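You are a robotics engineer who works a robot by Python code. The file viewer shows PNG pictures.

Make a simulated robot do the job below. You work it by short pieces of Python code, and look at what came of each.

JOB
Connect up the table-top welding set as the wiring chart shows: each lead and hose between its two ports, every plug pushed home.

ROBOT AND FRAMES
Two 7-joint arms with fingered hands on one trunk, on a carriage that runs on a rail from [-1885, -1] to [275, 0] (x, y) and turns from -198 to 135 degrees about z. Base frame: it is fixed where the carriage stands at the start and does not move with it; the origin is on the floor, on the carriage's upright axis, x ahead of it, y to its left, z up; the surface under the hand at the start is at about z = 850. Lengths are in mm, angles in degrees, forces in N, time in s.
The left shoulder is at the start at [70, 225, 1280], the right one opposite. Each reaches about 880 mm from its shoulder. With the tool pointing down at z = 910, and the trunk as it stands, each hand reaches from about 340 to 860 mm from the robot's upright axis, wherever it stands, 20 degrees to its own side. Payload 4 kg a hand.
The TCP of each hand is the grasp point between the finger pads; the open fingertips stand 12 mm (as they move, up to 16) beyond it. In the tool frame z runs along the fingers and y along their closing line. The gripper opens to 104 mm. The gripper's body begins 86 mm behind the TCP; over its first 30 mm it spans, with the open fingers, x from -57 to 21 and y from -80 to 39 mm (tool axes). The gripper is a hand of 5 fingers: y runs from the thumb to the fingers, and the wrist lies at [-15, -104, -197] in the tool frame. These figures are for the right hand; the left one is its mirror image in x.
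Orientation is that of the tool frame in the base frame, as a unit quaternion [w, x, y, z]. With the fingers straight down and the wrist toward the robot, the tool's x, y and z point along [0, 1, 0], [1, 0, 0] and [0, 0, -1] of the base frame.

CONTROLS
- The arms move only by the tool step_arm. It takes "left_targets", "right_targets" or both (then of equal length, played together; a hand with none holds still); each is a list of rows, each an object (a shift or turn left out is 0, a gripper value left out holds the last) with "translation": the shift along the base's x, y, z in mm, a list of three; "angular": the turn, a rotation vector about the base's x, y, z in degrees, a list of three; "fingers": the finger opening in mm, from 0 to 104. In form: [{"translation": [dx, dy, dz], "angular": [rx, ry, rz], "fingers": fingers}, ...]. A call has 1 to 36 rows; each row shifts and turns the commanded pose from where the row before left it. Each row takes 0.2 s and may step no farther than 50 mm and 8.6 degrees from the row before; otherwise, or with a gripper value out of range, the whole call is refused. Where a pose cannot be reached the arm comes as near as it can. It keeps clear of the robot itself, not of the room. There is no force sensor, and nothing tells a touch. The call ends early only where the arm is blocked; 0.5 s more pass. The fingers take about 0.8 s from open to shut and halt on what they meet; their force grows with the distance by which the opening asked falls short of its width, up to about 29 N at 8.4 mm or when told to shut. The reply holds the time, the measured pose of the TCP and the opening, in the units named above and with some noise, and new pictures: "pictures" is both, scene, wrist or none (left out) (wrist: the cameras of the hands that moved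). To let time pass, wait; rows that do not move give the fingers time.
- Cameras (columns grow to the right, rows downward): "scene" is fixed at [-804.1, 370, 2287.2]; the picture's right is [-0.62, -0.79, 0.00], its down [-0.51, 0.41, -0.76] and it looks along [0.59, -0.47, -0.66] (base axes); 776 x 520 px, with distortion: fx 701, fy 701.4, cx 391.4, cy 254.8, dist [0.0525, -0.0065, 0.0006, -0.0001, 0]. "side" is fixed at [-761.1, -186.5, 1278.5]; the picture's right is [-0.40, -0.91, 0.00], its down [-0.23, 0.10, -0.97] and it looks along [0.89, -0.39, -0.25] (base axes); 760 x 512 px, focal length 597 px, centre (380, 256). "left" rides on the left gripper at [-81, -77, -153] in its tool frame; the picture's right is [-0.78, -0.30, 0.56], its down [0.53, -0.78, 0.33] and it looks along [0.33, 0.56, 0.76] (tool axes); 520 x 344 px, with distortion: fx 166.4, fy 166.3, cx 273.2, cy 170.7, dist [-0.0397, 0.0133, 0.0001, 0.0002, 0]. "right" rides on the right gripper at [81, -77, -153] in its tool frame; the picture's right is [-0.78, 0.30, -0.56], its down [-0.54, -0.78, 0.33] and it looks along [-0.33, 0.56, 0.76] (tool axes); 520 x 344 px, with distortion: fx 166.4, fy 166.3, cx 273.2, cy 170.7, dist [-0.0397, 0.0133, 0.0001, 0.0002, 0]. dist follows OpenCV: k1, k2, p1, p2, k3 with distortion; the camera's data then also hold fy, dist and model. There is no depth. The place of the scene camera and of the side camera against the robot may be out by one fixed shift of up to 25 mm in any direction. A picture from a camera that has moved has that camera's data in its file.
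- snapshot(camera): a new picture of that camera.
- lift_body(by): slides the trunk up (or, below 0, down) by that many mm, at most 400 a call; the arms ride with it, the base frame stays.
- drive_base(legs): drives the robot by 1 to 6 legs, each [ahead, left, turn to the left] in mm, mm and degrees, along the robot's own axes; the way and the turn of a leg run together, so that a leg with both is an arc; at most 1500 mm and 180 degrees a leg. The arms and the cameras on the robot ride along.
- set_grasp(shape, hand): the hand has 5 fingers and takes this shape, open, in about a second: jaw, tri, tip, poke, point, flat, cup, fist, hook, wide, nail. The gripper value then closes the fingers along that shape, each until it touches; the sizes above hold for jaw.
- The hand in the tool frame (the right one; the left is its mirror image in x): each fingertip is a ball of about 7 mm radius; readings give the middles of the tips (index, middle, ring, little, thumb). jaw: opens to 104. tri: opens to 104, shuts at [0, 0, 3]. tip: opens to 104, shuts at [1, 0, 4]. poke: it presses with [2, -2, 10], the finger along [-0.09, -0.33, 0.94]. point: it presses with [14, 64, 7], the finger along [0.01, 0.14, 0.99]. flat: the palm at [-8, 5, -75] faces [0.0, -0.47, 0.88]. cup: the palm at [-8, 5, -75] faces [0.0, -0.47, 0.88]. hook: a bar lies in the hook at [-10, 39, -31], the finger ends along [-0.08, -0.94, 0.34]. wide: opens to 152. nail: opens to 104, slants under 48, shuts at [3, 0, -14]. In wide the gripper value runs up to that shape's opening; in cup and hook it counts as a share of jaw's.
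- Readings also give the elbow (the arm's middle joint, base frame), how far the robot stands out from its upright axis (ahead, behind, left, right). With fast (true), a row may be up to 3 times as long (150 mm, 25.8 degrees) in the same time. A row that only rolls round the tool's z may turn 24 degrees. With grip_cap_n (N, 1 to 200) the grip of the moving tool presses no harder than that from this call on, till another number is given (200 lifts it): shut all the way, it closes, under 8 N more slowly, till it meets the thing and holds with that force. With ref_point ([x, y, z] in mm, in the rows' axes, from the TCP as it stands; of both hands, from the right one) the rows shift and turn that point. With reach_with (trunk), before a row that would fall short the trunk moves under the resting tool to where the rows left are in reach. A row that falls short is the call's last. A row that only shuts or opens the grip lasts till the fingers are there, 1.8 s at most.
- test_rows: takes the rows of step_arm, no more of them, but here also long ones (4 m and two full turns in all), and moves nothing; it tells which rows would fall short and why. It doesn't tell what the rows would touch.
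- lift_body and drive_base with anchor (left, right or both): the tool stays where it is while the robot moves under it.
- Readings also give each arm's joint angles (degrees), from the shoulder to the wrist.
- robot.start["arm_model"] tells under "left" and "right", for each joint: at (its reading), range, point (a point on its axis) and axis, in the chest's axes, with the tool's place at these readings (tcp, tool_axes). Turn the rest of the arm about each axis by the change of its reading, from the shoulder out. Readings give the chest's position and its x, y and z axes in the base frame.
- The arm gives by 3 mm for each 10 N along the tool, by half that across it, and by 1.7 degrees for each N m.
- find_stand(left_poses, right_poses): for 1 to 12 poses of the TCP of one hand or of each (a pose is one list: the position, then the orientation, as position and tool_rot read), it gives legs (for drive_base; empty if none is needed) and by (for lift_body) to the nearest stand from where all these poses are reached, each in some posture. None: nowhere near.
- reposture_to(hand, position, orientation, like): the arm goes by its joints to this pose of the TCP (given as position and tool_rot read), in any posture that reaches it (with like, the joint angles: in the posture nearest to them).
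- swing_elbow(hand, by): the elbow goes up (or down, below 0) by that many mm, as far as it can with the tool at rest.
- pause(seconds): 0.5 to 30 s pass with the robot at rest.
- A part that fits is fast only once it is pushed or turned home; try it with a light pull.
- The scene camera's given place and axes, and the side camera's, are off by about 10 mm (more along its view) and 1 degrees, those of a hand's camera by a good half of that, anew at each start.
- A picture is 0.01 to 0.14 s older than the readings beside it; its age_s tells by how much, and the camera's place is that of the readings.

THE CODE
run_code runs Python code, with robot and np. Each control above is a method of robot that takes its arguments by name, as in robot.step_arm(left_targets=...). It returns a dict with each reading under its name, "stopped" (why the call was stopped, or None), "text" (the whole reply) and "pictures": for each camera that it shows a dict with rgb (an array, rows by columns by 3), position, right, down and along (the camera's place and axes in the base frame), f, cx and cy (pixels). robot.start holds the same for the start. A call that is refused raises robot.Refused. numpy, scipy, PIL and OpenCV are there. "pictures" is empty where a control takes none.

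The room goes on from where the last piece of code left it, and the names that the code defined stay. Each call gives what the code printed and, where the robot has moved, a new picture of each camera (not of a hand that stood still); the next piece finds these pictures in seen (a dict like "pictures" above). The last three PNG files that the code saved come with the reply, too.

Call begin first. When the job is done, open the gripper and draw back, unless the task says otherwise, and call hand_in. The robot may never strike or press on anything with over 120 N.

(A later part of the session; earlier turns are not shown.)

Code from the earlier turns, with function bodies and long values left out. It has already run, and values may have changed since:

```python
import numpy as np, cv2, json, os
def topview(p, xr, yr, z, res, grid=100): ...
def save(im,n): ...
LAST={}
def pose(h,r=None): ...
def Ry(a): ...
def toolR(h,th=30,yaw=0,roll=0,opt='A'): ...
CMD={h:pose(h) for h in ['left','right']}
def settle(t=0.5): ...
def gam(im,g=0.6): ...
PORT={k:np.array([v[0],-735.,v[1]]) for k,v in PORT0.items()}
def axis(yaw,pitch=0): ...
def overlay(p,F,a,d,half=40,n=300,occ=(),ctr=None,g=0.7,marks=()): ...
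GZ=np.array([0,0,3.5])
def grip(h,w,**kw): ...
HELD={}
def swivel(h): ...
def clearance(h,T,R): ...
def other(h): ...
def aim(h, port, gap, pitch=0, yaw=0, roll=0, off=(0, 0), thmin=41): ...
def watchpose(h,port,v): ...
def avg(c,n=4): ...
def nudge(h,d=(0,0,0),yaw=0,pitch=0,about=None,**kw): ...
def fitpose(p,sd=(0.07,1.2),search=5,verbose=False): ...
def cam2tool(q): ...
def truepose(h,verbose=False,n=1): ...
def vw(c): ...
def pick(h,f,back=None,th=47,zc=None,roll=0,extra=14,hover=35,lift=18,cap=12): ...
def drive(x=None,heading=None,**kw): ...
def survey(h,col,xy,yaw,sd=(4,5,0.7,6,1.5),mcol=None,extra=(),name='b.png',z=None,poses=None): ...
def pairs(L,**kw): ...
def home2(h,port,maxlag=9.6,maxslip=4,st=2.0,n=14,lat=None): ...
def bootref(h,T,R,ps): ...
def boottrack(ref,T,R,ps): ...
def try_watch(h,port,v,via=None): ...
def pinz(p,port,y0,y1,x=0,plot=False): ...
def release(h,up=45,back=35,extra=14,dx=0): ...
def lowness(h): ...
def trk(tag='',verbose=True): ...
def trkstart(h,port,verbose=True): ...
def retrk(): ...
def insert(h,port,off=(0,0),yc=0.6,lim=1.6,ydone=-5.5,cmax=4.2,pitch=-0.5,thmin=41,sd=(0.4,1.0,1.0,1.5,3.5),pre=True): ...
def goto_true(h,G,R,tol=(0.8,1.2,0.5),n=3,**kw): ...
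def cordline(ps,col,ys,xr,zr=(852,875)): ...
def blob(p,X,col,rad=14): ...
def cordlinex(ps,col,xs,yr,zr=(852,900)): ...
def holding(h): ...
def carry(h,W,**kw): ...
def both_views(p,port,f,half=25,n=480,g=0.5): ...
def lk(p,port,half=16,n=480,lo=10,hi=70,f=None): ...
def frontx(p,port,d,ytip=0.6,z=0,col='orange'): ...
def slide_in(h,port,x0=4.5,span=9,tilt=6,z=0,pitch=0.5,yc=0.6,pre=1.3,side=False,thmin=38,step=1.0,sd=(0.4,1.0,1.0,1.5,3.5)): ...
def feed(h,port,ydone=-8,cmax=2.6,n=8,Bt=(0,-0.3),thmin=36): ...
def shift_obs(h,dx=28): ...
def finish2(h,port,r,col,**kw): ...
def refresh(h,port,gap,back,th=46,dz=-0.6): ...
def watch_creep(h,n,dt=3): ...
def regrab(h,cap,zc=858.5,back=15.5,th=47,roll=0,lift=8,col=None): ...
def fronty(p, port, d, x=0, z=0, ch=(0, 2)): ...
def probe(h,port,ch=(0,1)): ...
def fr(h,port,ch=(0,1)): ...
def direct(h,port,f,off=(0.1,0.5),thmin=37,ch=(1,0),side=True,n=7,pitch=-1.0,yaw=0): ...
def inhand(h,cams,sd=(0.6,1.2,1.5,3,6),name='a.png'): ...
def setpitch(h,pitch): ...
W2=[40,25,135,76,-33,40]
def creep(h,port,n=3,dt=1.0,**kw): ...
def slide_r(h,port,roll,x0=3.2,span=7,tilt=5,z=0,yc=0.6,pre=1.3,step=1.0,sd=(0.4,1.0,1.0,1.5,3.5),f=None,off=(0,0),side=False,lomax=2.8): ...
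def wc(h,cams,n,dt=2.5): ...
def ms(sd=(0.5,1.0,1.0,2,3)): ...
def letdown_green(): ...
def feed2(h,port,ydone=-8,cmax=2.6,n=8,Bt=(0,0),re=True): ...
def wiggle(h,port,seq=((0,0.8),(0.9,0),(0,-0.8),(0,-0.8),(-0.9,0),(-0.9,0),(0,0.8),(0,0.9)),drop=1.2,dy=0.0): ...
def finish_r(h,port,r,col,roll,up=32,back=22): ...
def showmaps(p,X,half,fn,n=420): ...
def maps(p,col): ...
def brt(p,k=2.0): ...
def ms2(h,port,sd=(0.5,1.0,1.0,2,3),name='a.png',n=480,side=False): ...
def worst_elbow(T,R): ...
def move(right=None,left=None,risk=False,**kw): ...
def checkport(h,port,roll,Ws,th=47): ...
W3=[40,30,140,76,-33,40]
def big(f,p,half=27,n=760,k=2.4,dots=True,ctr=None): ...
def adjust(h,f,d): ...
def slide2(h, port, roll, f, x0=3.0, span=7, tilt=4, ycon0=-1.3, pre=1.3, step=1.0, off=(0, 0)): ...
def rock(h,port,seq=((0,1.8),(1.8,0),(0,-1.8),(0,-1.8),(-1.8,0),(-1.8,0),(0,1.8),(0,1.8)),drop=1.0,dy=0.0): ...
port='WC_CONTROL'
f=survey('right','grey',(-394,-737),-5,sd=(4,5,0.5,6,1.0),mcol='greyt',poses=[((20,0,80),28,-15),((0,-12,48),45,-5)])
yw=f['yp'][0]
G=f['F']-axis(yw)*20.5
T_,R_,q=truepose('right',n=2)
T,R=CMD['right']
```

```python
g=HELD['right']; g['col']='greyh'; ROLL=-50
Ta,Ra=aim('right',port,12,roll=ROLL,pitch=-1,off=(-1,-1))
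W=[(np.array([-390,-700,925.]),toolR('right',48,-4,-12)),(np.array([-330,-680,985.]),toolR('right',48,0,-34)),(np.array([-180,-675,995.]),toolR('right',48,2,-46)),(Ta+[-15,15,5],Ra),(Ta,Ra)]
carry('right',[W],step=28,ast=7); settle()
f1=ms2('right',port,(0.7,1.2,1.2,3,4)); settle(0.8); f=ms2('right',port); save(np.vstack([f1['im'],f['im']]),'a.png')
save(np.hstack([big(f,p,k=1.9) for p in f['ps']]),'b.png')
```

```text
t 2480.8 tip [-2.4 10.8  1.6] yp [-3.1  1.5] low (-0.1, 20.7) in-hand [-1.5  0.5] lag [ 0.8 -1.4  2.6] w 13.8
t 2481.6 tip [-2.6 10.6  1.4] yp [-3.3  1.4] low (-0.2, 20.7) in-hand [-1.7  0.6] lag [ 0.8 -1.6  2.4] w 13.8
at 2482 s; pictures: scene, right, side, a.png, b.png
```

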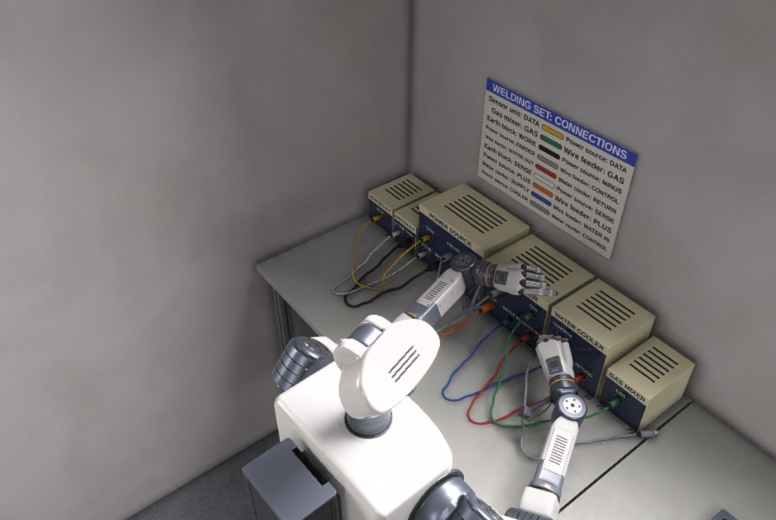

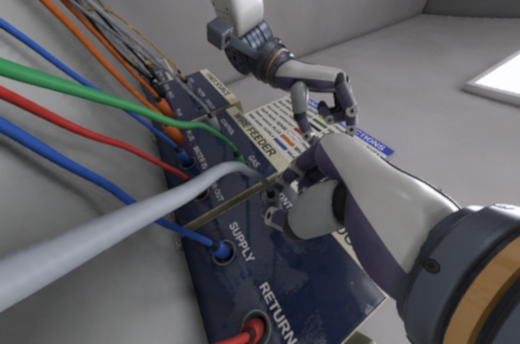

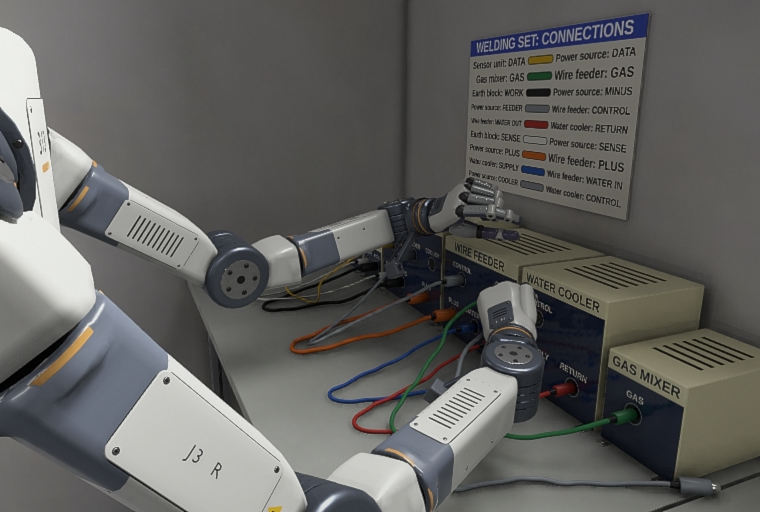

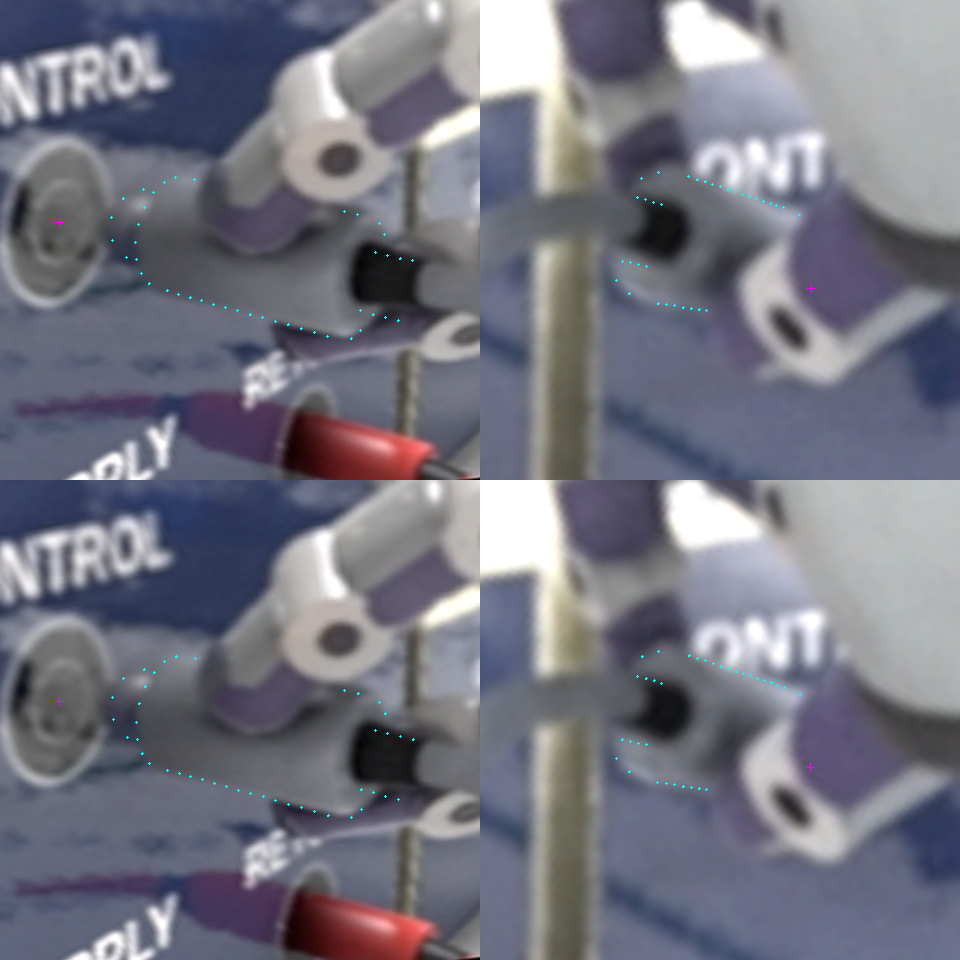

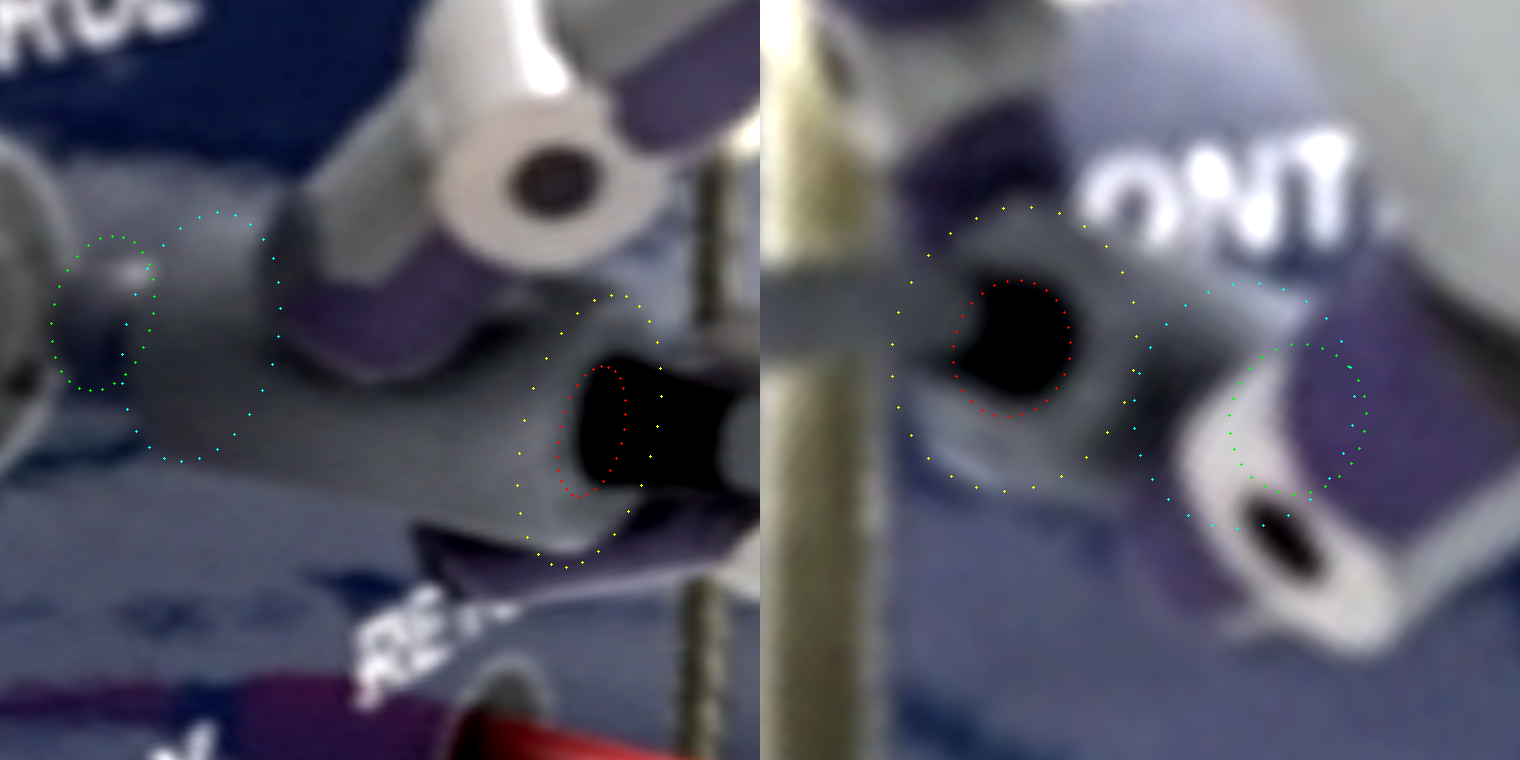

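```python
adjust('right',f,(-0.8,0.4,0.5))
res,r=slide2('right',port,ROLL,f,off=(0,-0.3)); print(res,holding('right'),LAST.get('time',LAST.get('t')))
def peek(h,port,name='b.png',k=1.8):
    P=PORT[port]; p=fitpose(avg(other(h),3))[0]; save(overlay(brt(p,k),P,np.array([0,-1.,0]),[0.01]*6,32,600,g=0.9,marks=[P],ctr=P+[0,20,0]),name)
peek('right',port)
```

```text
pre hand [3. 4. 1.] plug y 3.7 boot [ 0.6 -1.5] lag [ 1.1  0.8 -0.9] slip [-0.3 -0.2 -0.1] [0.48, 0.33] w 13.8
    y -0.9 c 0.9 hand u,w 3.8 -0.7 boot -0.1 -0.3 slip u,y,w -0.4 -0.2 0.2 [0.53, 0.28]
    y -1.0 c 1.8 hand u,w 3.5 0.2 boot -0.7 0.6 slip u,y,w -0.7 0.0 0.2 [0.55, 0.27]
    y -1.0 c 1.4 hand u,w 3.3 0.4 boot -0.5 0.6 slip u,y,w -0.4 0.2 -0.1 [0.48, 0.23]
    y -1.4 c 1.0 hand u,w 1.8 0.5 boot -2.2 0.7 slip u,y,w -0.5 0.2 0.1 [0.52, 0.22]
    y -1.3 c 1.2 hand u,w 0.8 0.5 boot -3.2 0.7 slip u,y,w -0.5 0.2 0.0 [0.55, 0.25]
    y -1.9 c 0.7 hand u,w -0.3 -0.1 boot -3.9 -0.8 slip u,y,w -0.1 0.2 -1.0 [0.67, 0.32]
    y -1.9 c 1.1 hand u,w -1.7 0.1 boot -4.5 -0.1 slip u,y,w 0.6 -0.1 -0.4 [0.61, 0.32]
caught True 2491.8
at 2492 s; pictures: scene, right, side, b.png
```

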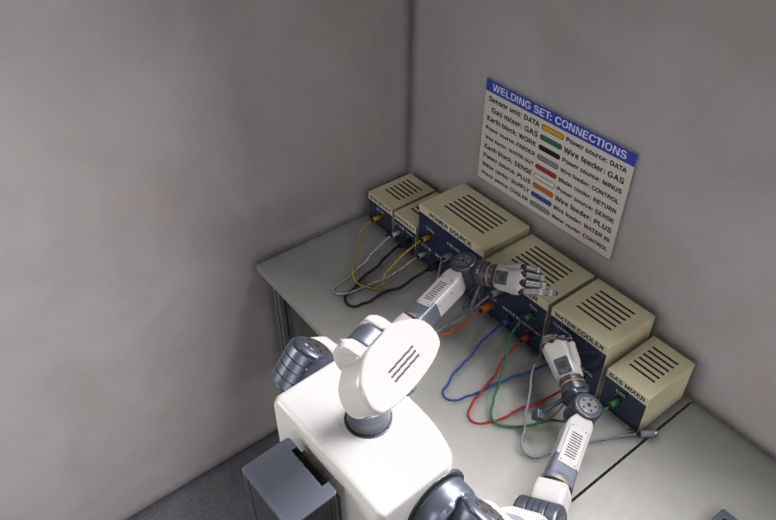

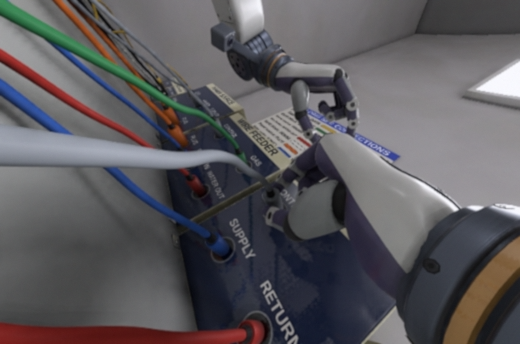

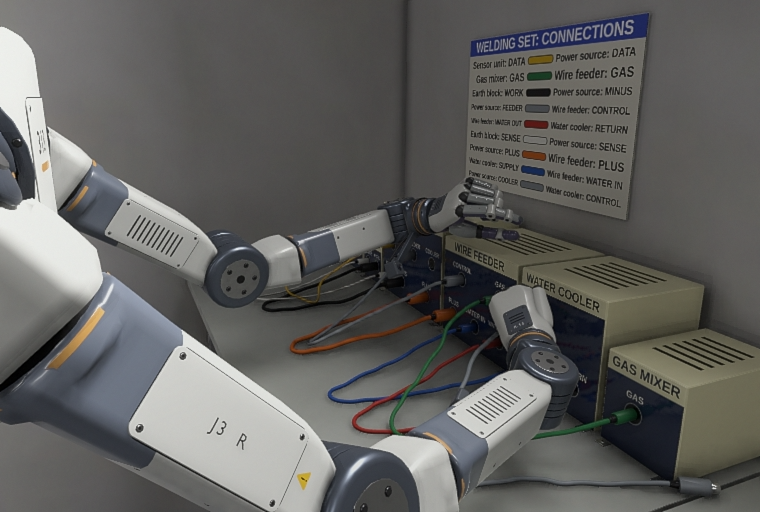

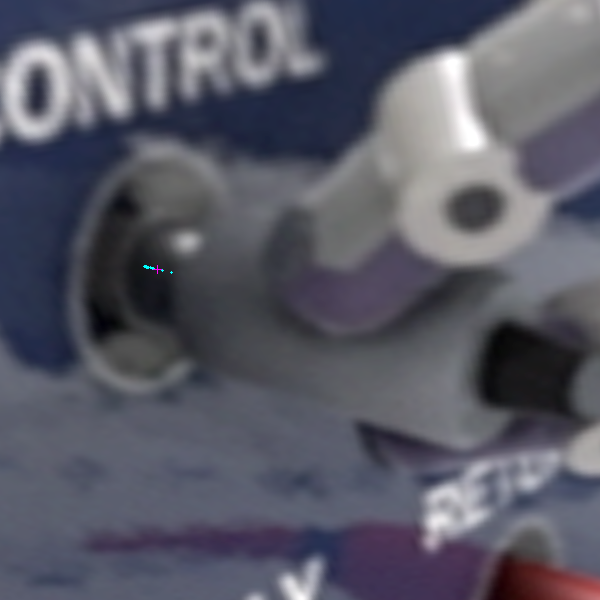

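```python
u=Ry(ROLL)[:,0]
retrk(); nudge('right',u*0.8+[0,-0.4,0],margin=-14); r=trk('back')
r=feed2('right',port,ydone=-5.6,Bt=(0.0,-0.3),cmax=2.4,n=4,re=False); print(holding('right'),LAST.get('time',LAST.get('t')))
peek('right',port)
```

```text
back hand [-0.5 -2.1 -1. ] plug y -2.2 boot [-2.2 -3.4] lag [0.7 0.9 0.1] slip [-0.1  0.2 -0.1] [0.07, 0.06] w 13.9
    y -2.8 c 1.3 hand [-0.3 -2.9 -0.6] boot [ 0.  -1.1] slip [0.6 0.3 0.3] [0.21, 0.22]
    y -2.9 c 2.6 hand [-0.4 -3.5 -0.5] boot [-0.5 -1.7] slip [ 0.2  0.8 -0.7] [0.32, 0.19]
True 2495.1
at 2495 s; pictures: scene, right, side, b.png
```

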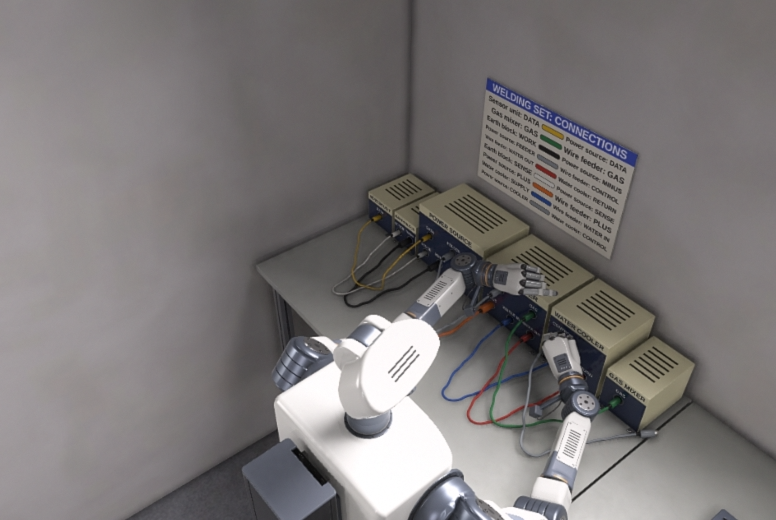

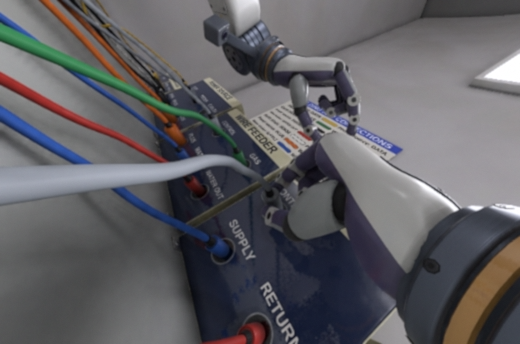

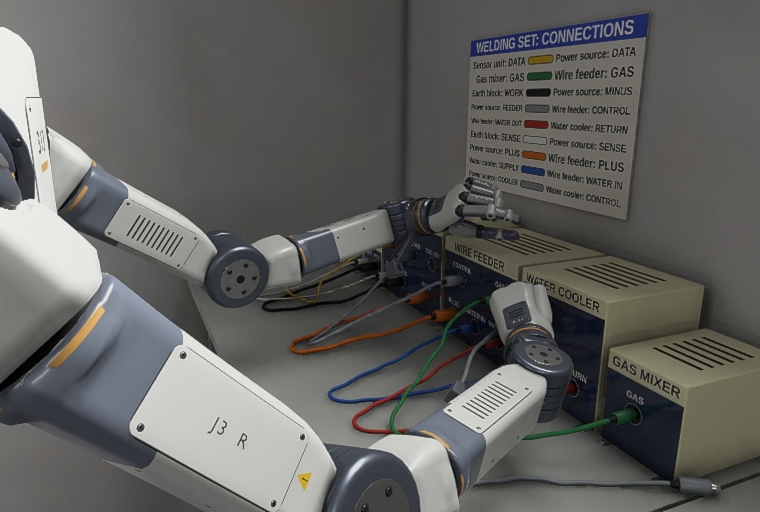

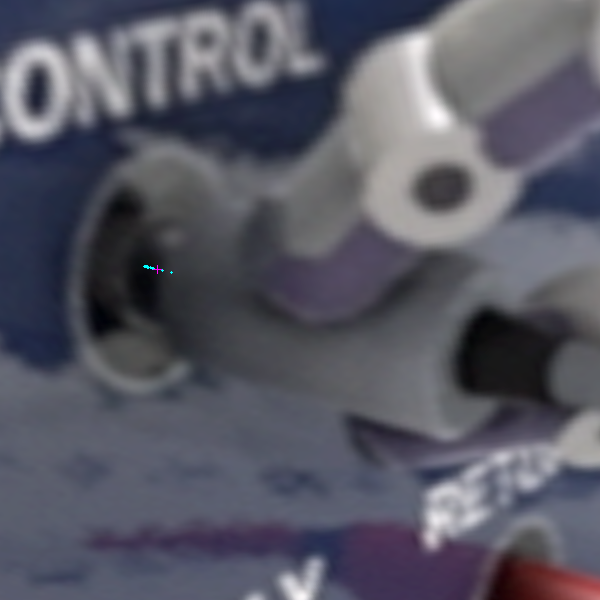

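```python
r=rock('right',port,seq=((-1.8,-1.5),(-1.2,0),(0,-1.8),(1.8,0),(1.8,0),(0,1.8),(0,1.8),(-1.8,0))); print(holding('right'),LAST.get('time',LAST.get('t')))
peek('right',port)
```

```text
y -3.3 lag 1.4 hand [-0.5 -4.  -0.3] boot [ 1.  -0.4] slip [ 0.3  0.8 -0.7] [0.35, 0.31]
    y -3.7 lag 1.1 hand [-0.3 -4.2 -0.2] boot [ 2.4 -0. ] slip [ 0.4  0.7 -0.7] [0.4, 0.4]
    y -3.6 lag 1.1 hand [-0.4 -4.2 -0.3] boot [2.4 1.2] slip [ 0.4  0.8 -0.9] [0.48, 0.42]
    y -3.8 lag 0.9 hand [-0.3 -4.5 -0.3] boot [0.8 1.3] slip [ 0.2  0.9 -0.7] [0.39, 0.39]
    y -3.3 lag 1.2 hand [-0.6 -4.1 -0.6] boot [-1.2  0.7] slip [ 0.1  1.  -1. ] [0.42, 0.34]
    y -3.4 lag 1.4 hand [-0.3 -3.9 -0.5] boot [-0.5 -0.2] slip [ 0.3  0.7 -0.8] [0.34, 0.25]
    y -3.5 lag 1.4 hand [-0.4 -3.9 -1. ] boot [-1.  -2.4] slip [ 0.   0.6 -1. ] [0.35, 0.19]
    y -3.7 lag 1.2 hand [-0.5 -4.1 -0.9] boot [ 0.3 -2.3] slip [ 0.   0.6 -1. ] [0.34, 0.27]
True 2503.7
at 2504 s; pictures: scene, side, b.png
```

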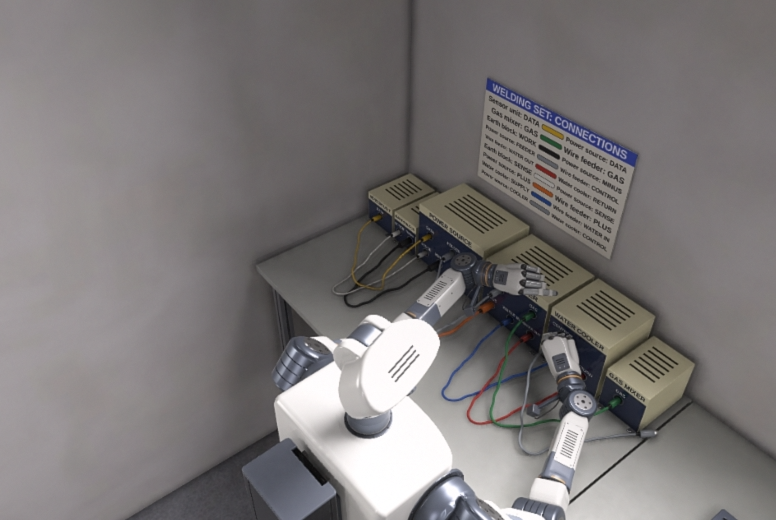

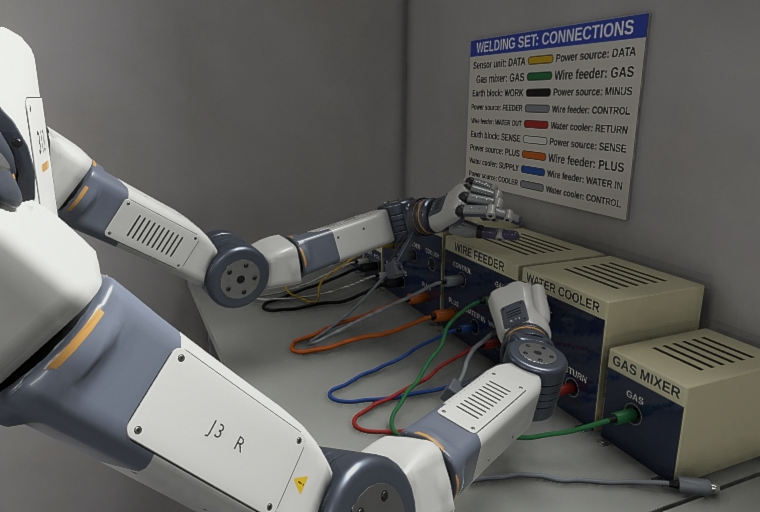

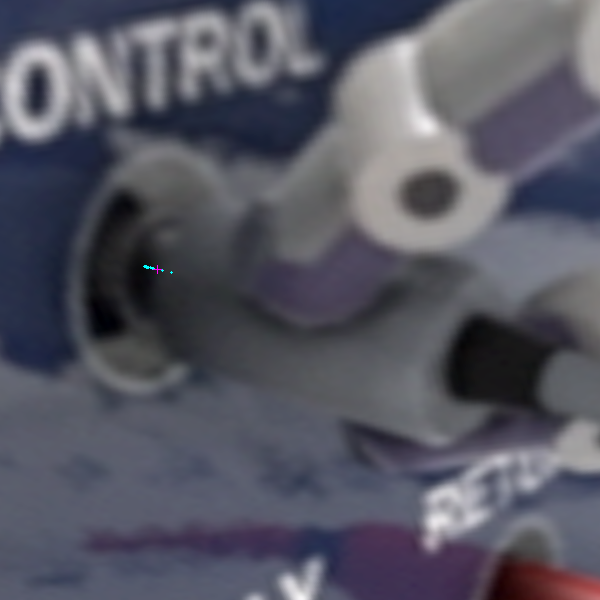

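```python
nudge('right',(0,-0.5,0.2),pitch=-2.0,yaw=-0.5,margin=-14)
r=feed2('right',port,ydone=-5.4,Bt=(0.8,-0.3),cmax=3.6,n=3)
if r['y']<-4.3 and holding('right'):
    retrk(); grip('right',0,grip_cap_n=20); r=home2('right',port,maxlag=8.3,maxslip=3.0,st=1.8)
print(holding('right'),LAST.get('time',LAST.get('t')))
```

```text
y -3.9 c 2.5 hand [ 0.3 -4.9  0.5] boot [1.5 0.4] slip [0.2 0.2 0. ] [0.1, 0.06]
    y -4.8 c 3.0 hand [ 0.6 -6.1 -0.1] boot [ 1.6 -1. ] slip [ 0.4  0.5 -0.2] [0.18, 0.15]
    y -5.0 c 4.2 hand [ 0.4 -6.4 -0.1] boot [ 0.4 -0.4] slip [ 0.1  0.6 -0.1] [0.13, 0.14]
0 hand [ 0.6 -7.1 -0.2] plug y -5.7 boot [ 1.2 -0.1] lag [1.7 4.7 0.7] slip [0.5 0.1 0.2] [0.2, 0.1] w 13.7
1 hand [ 0.4 -8.5  0.1] plug y -6.5 boot [0.8 0.4] lag [1.6 5.1 1.1] slip [0.5 0.7 0.4] [0.13, 0.09] w 13.7
2 hand [  0.4 -10.8  -0.2] plug y -9.0 boot [ 1.1 -0.1] lag [1.8 4.6 1. ] slip [0.7 0.6 0.2] [0.18, 0.16] w 13.7
3 hand [  0.2 -11.8  -0.4] plug y -10.1 boot [ 0.7 -0.3] lag [1.7 5.4 1. ] slip [0.4 0.4 0.3] [0.24, 0.11] w 13.6
4 hand [  0.2 -12.8  -0.3] plug y -10.9 boot [ 0.4 -0.2] lag [1.6 6.2 0.9] slip [0.2 0.6 0.3] [0.23, 0.13] w 13.7
5 hand [  0.3 -13.1  -0.2] plug y -10.9 boot [ 0.5 -0.1] lag [1.5 7.7 1.1] slip [0.4 0.9 0.2] [0.26, 0.15] w 13.7
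6 hand [  0.1 -13.6   0.1] plug y -11.0 boot [ 0.5 -0.1] lag [1.2 9.  1.4] slip [ 0.6  1.3 -0.1] [0.28, 0.12] w 14.0
theta 56.2 [(np.float64(10.5), 'lilk', 'box'), (np.float64(16.0), 'ringk', 'box')]
True 2515.4
at 2515 s; pictures: scene, right, side, b.png
```

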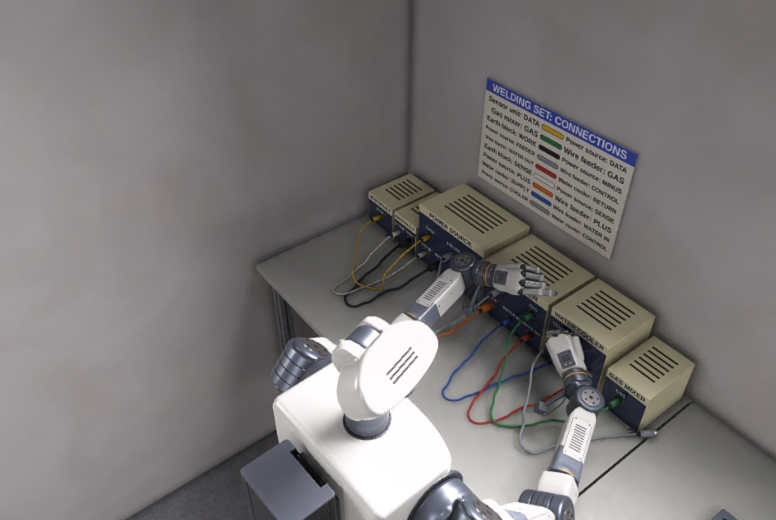

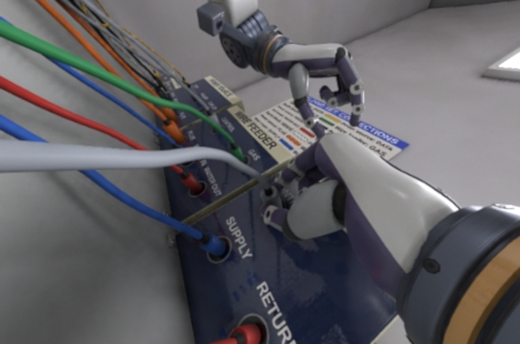

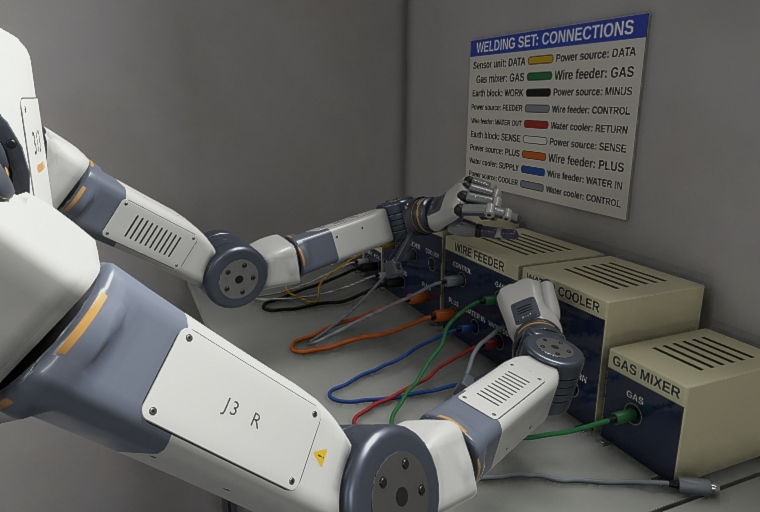

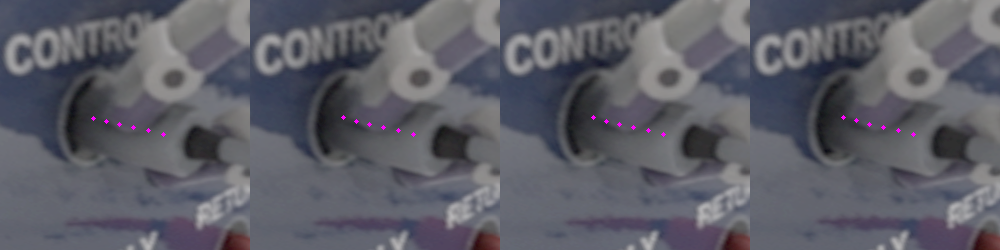

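```python
finish_r('right',port,r,'greyh',ROLL)
move(right=[(CMD['right'][0]+[-30,25,40],toolR('right',46,0,-30)),(np.array([-300,-640,1050.]),toolR('right',34,-10,0))],quiet=True,step=30); settle()
save(gam(topview(vw('right'),(-520,80),(-790,-340),856,0.7,50),0.8),'b.png')
```

```text
WC_CONTROL greyh gap 0.4 yaw,pitch [-2.1 -0.7]
at 2524 s; pictures: scene, right, side, a.png, b.png
```

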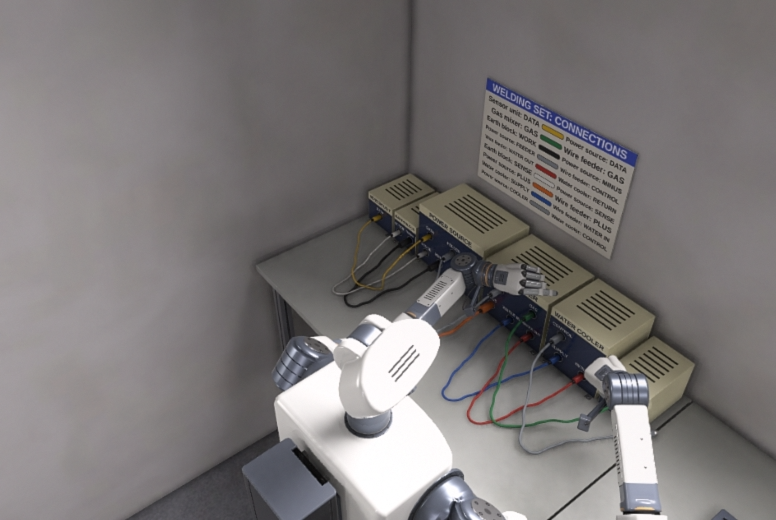

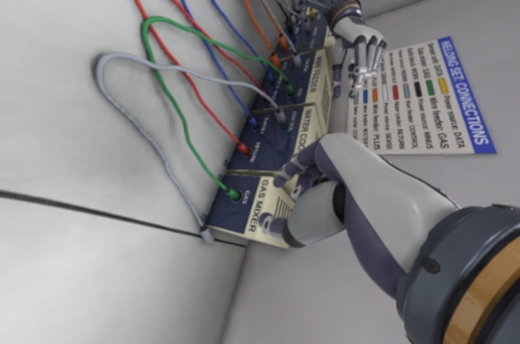

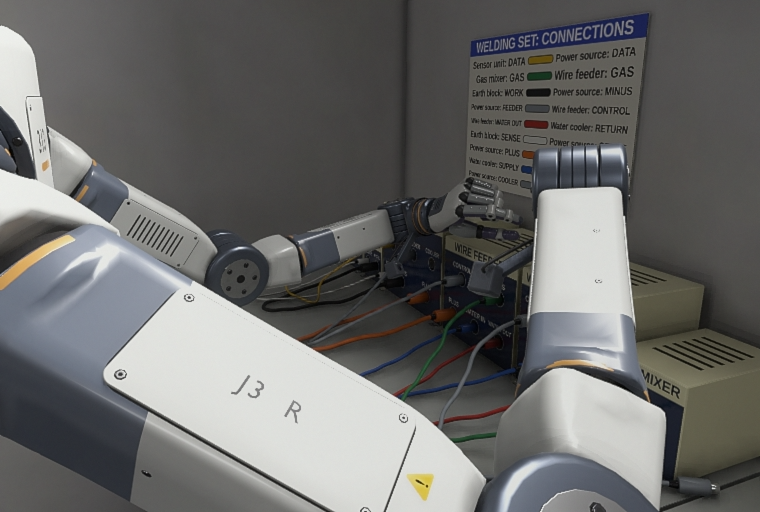

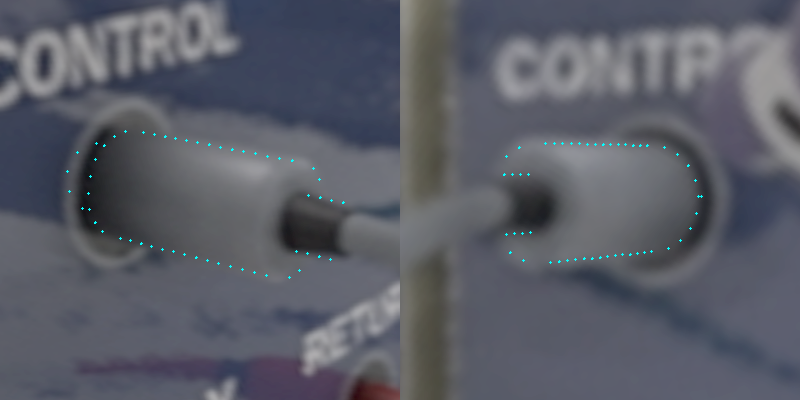

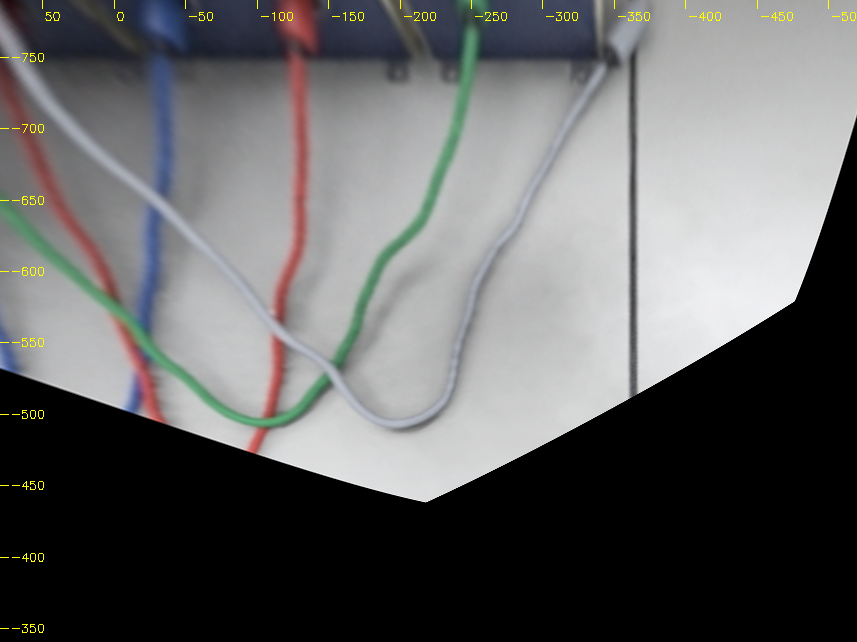

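```python
R=toolR('right',45,-15); G=np.array([-243,-560,859.6])
move(right=(G+[0,0,55]-R@GZ,R),quiet=True,step=30); settle()
q=vw('right'); T_,R_=cam2tool(q); print(T_+R_@GZ)
im=gam(topview(q,(-330,-130),(-660,-460),855,0.3,20),0.8); i,j=int((-130-G[0])/0.3),int((G[1]+660)/0.3); cv2.drawMarker(im,(i,j),(255,0,255),cv2.MARKER_CROSS,15,1)
save(im,'a.png')
```

```text
[-241.4 -559.2  916.4]
at 2526 s; pictures: scene, right, side, a.png
```

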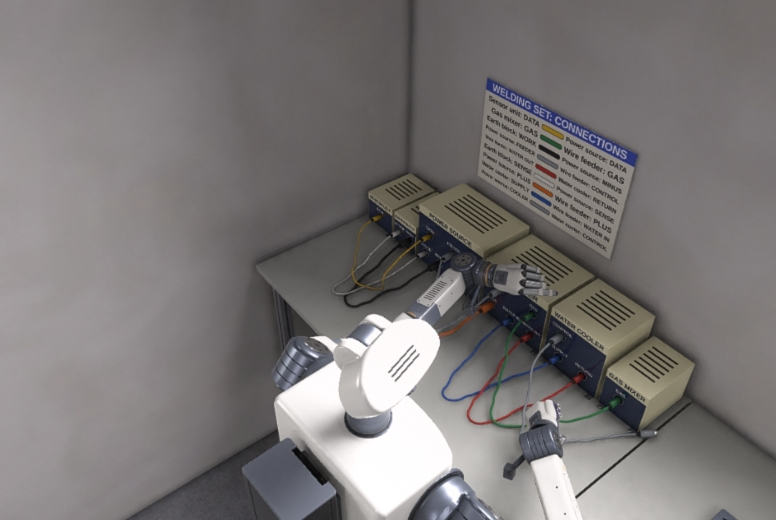

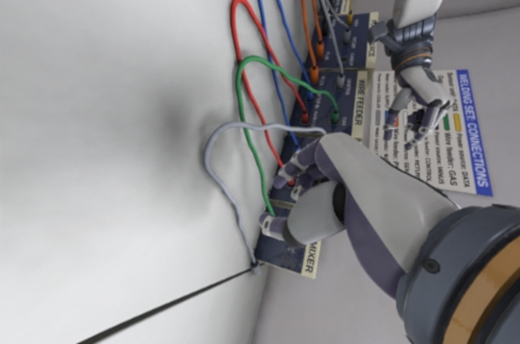

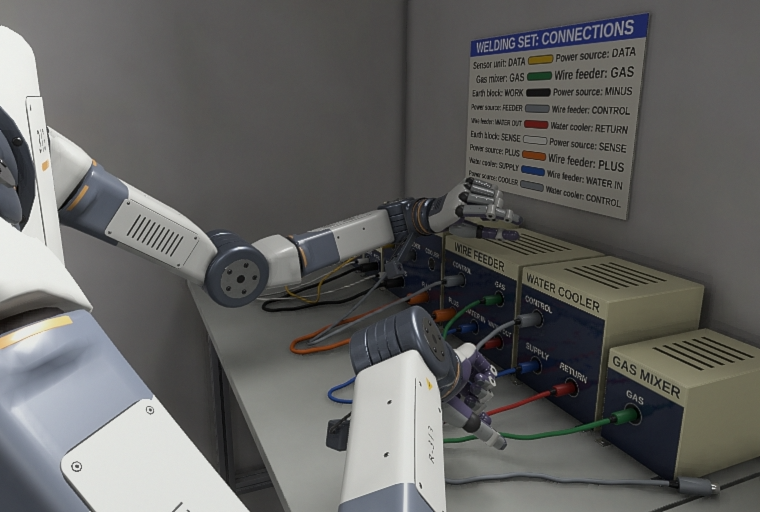

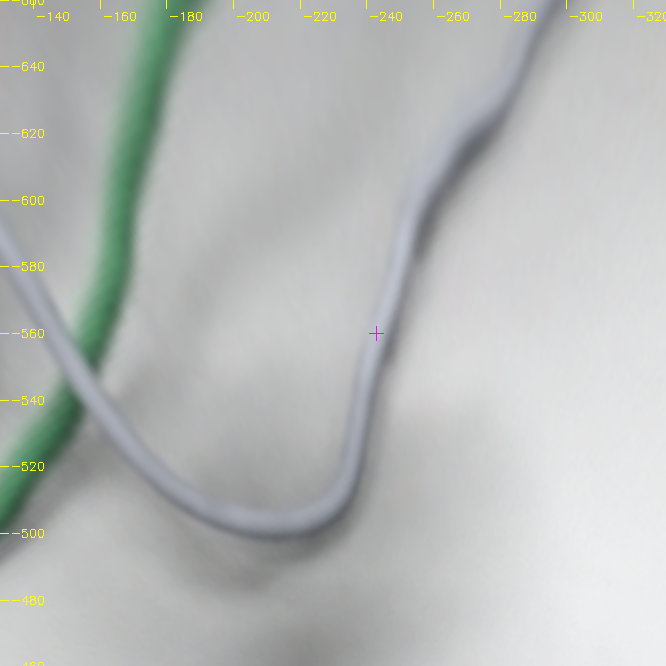

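```python
G=np.array([-246.5,-572,859.7]); grip('right',20,grip_cap_n=6)
move(right=(G+[-1.5,-1,7]-R@GZ,R),quiet=True,step=15); settle()
e=goto_true('right',G,R,tol=(1.2,2,0.5),n=2); print(e)
grip('right',0,grip_cap_n=6); settle(0.6); print(LAST['right_width'],LAST['right_fingertips'][0],LAST['right_fingertips'][4])
T=CMD['right'][0]
move(right=(T+[-6,25,0.5],R),quiet=True,step=6); settle(); print(LAST['right_width'],LAST['right_fingertips'][0],LAST['right_fingertips'][4],pose('right')[0]-CMD['right'][0])
```

```text
[-0.3  1.3  0.2]
0.0 [1.1, 4.5, 4.1] [0.0, -6.9, 3.2]
0.0 [1.2, 5.0, 3.8] [0.0, -6.9, 3.2] [ 2.  -0.4  0.8]
at 2534 s; pictures: scene, right, side
```

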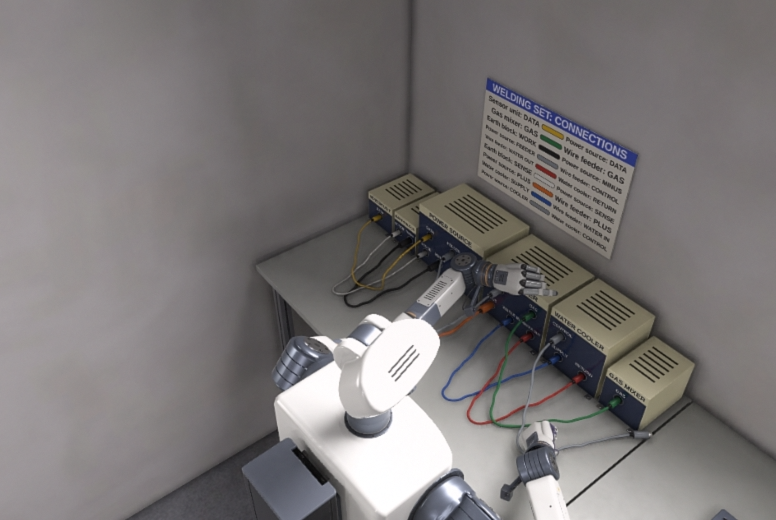

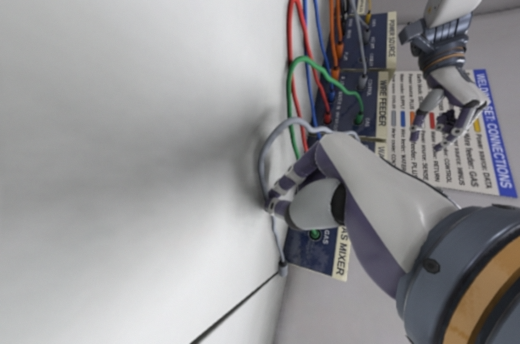

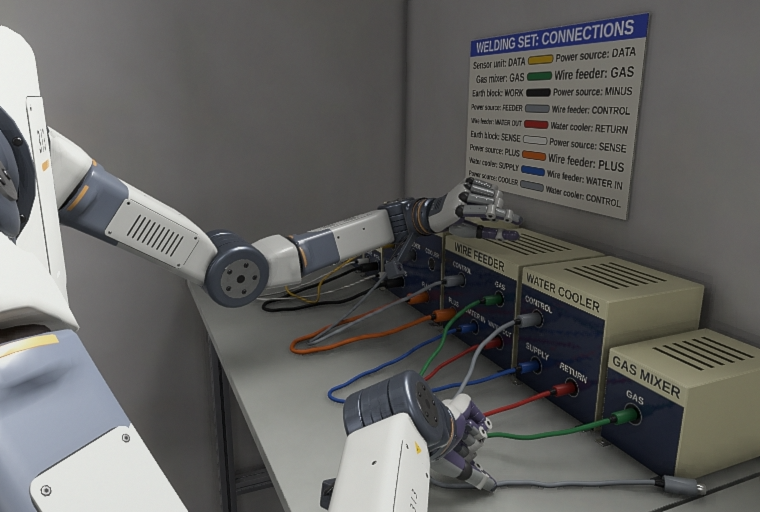

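```python
T=CMD['right'][0]
move(right=(T+[-32,82,0],R),quiet=True,step=7); settle()
grip('right',28,grip_cap_n=12); settle(); T=CMD['right'][0]
move(right=[(T+[0,0,45],R),(np.array([-320,-620,980.]),toolR('right',32,-15))],quiet=True,step=25); settle()
save(gam(topview(vw('right'),(-480,-60),(-790,-380),858,0.6,50),0.8),'a.png')
```

```text
at 2542 s; pictures: scene, right, side, a.png
```

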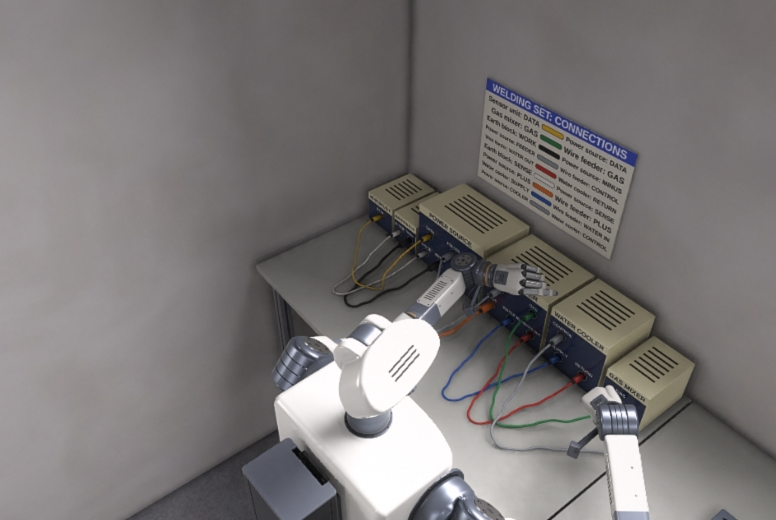

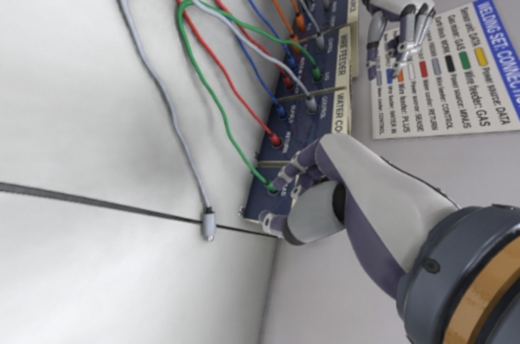

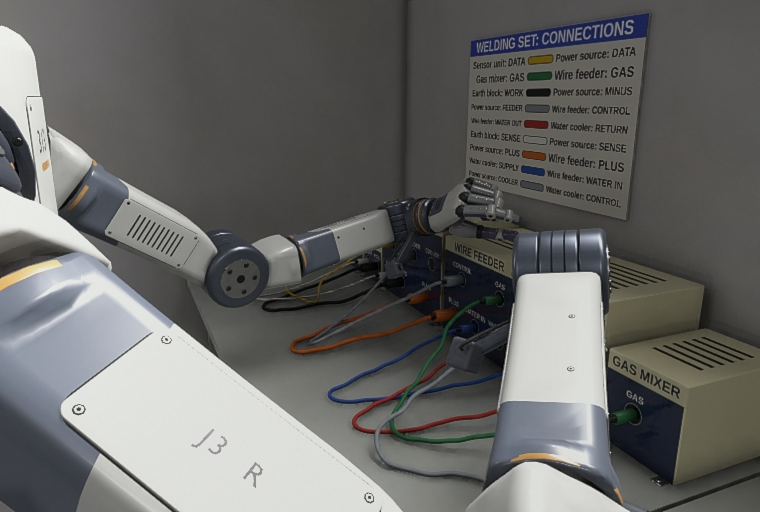

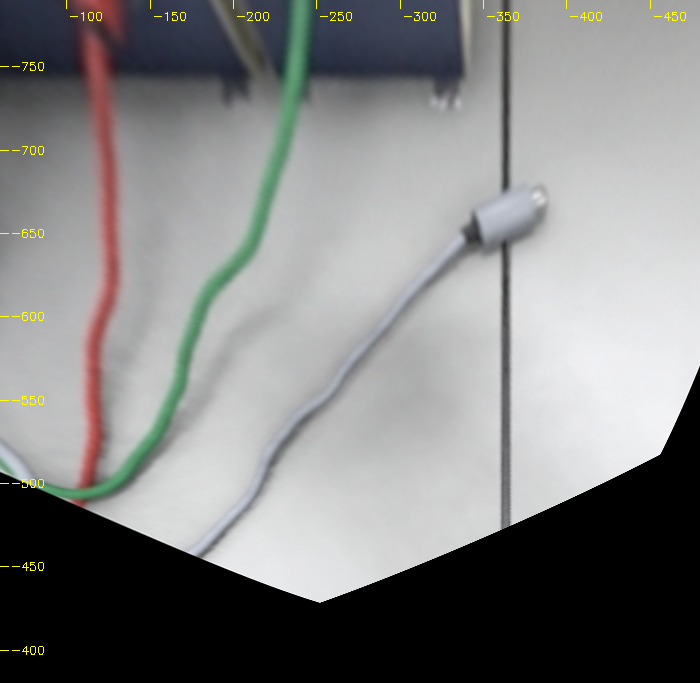

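```python
move(right=(np.array([-340,-620,1110.]),toolR('right',40,-10)),left=(np.array([-20,-655,1120.]),toolR('left',58,-18,20)),quiet=True,step=30); settle()
print(LAST['left_elbow'],swivel('left'),swivel('right'))
drive(62); drive(heading=-84.5)
port='PS_COOLER'; P=PORT[port]; checkport('right',port,-50,[W3])
```

```text
[171.0, -275.3, 1030.8] (24, 209, 513) (55, 259, 411)
drive None [66.4, -3.1, -87.4] [ -66.7 -619.6 1110. ] [ 254.  -656.3 1121.5]
drive None [67.7, -2.4, -84.3] [ -33.1 -625.5 1110. ] [ 288.1 -646.8 1120.8]
-50 True [(np.float64(14.7), 'lilk', 'box'), (np.float64(18.7), 'ringk', 'box')] reach 613.0 obst 6.0
[40, 30, 140, 76, -33, 40] True [155. 141.  65.] [427. 233.] [(np.float64(52.0), 'thb', 'box')] (np.float64(63.4), 'ringk', 'tip') obst 81.0 reach 635.0 tips z 1095.0 488.0
at 2548 s; pictures: scene, right, left, side
```

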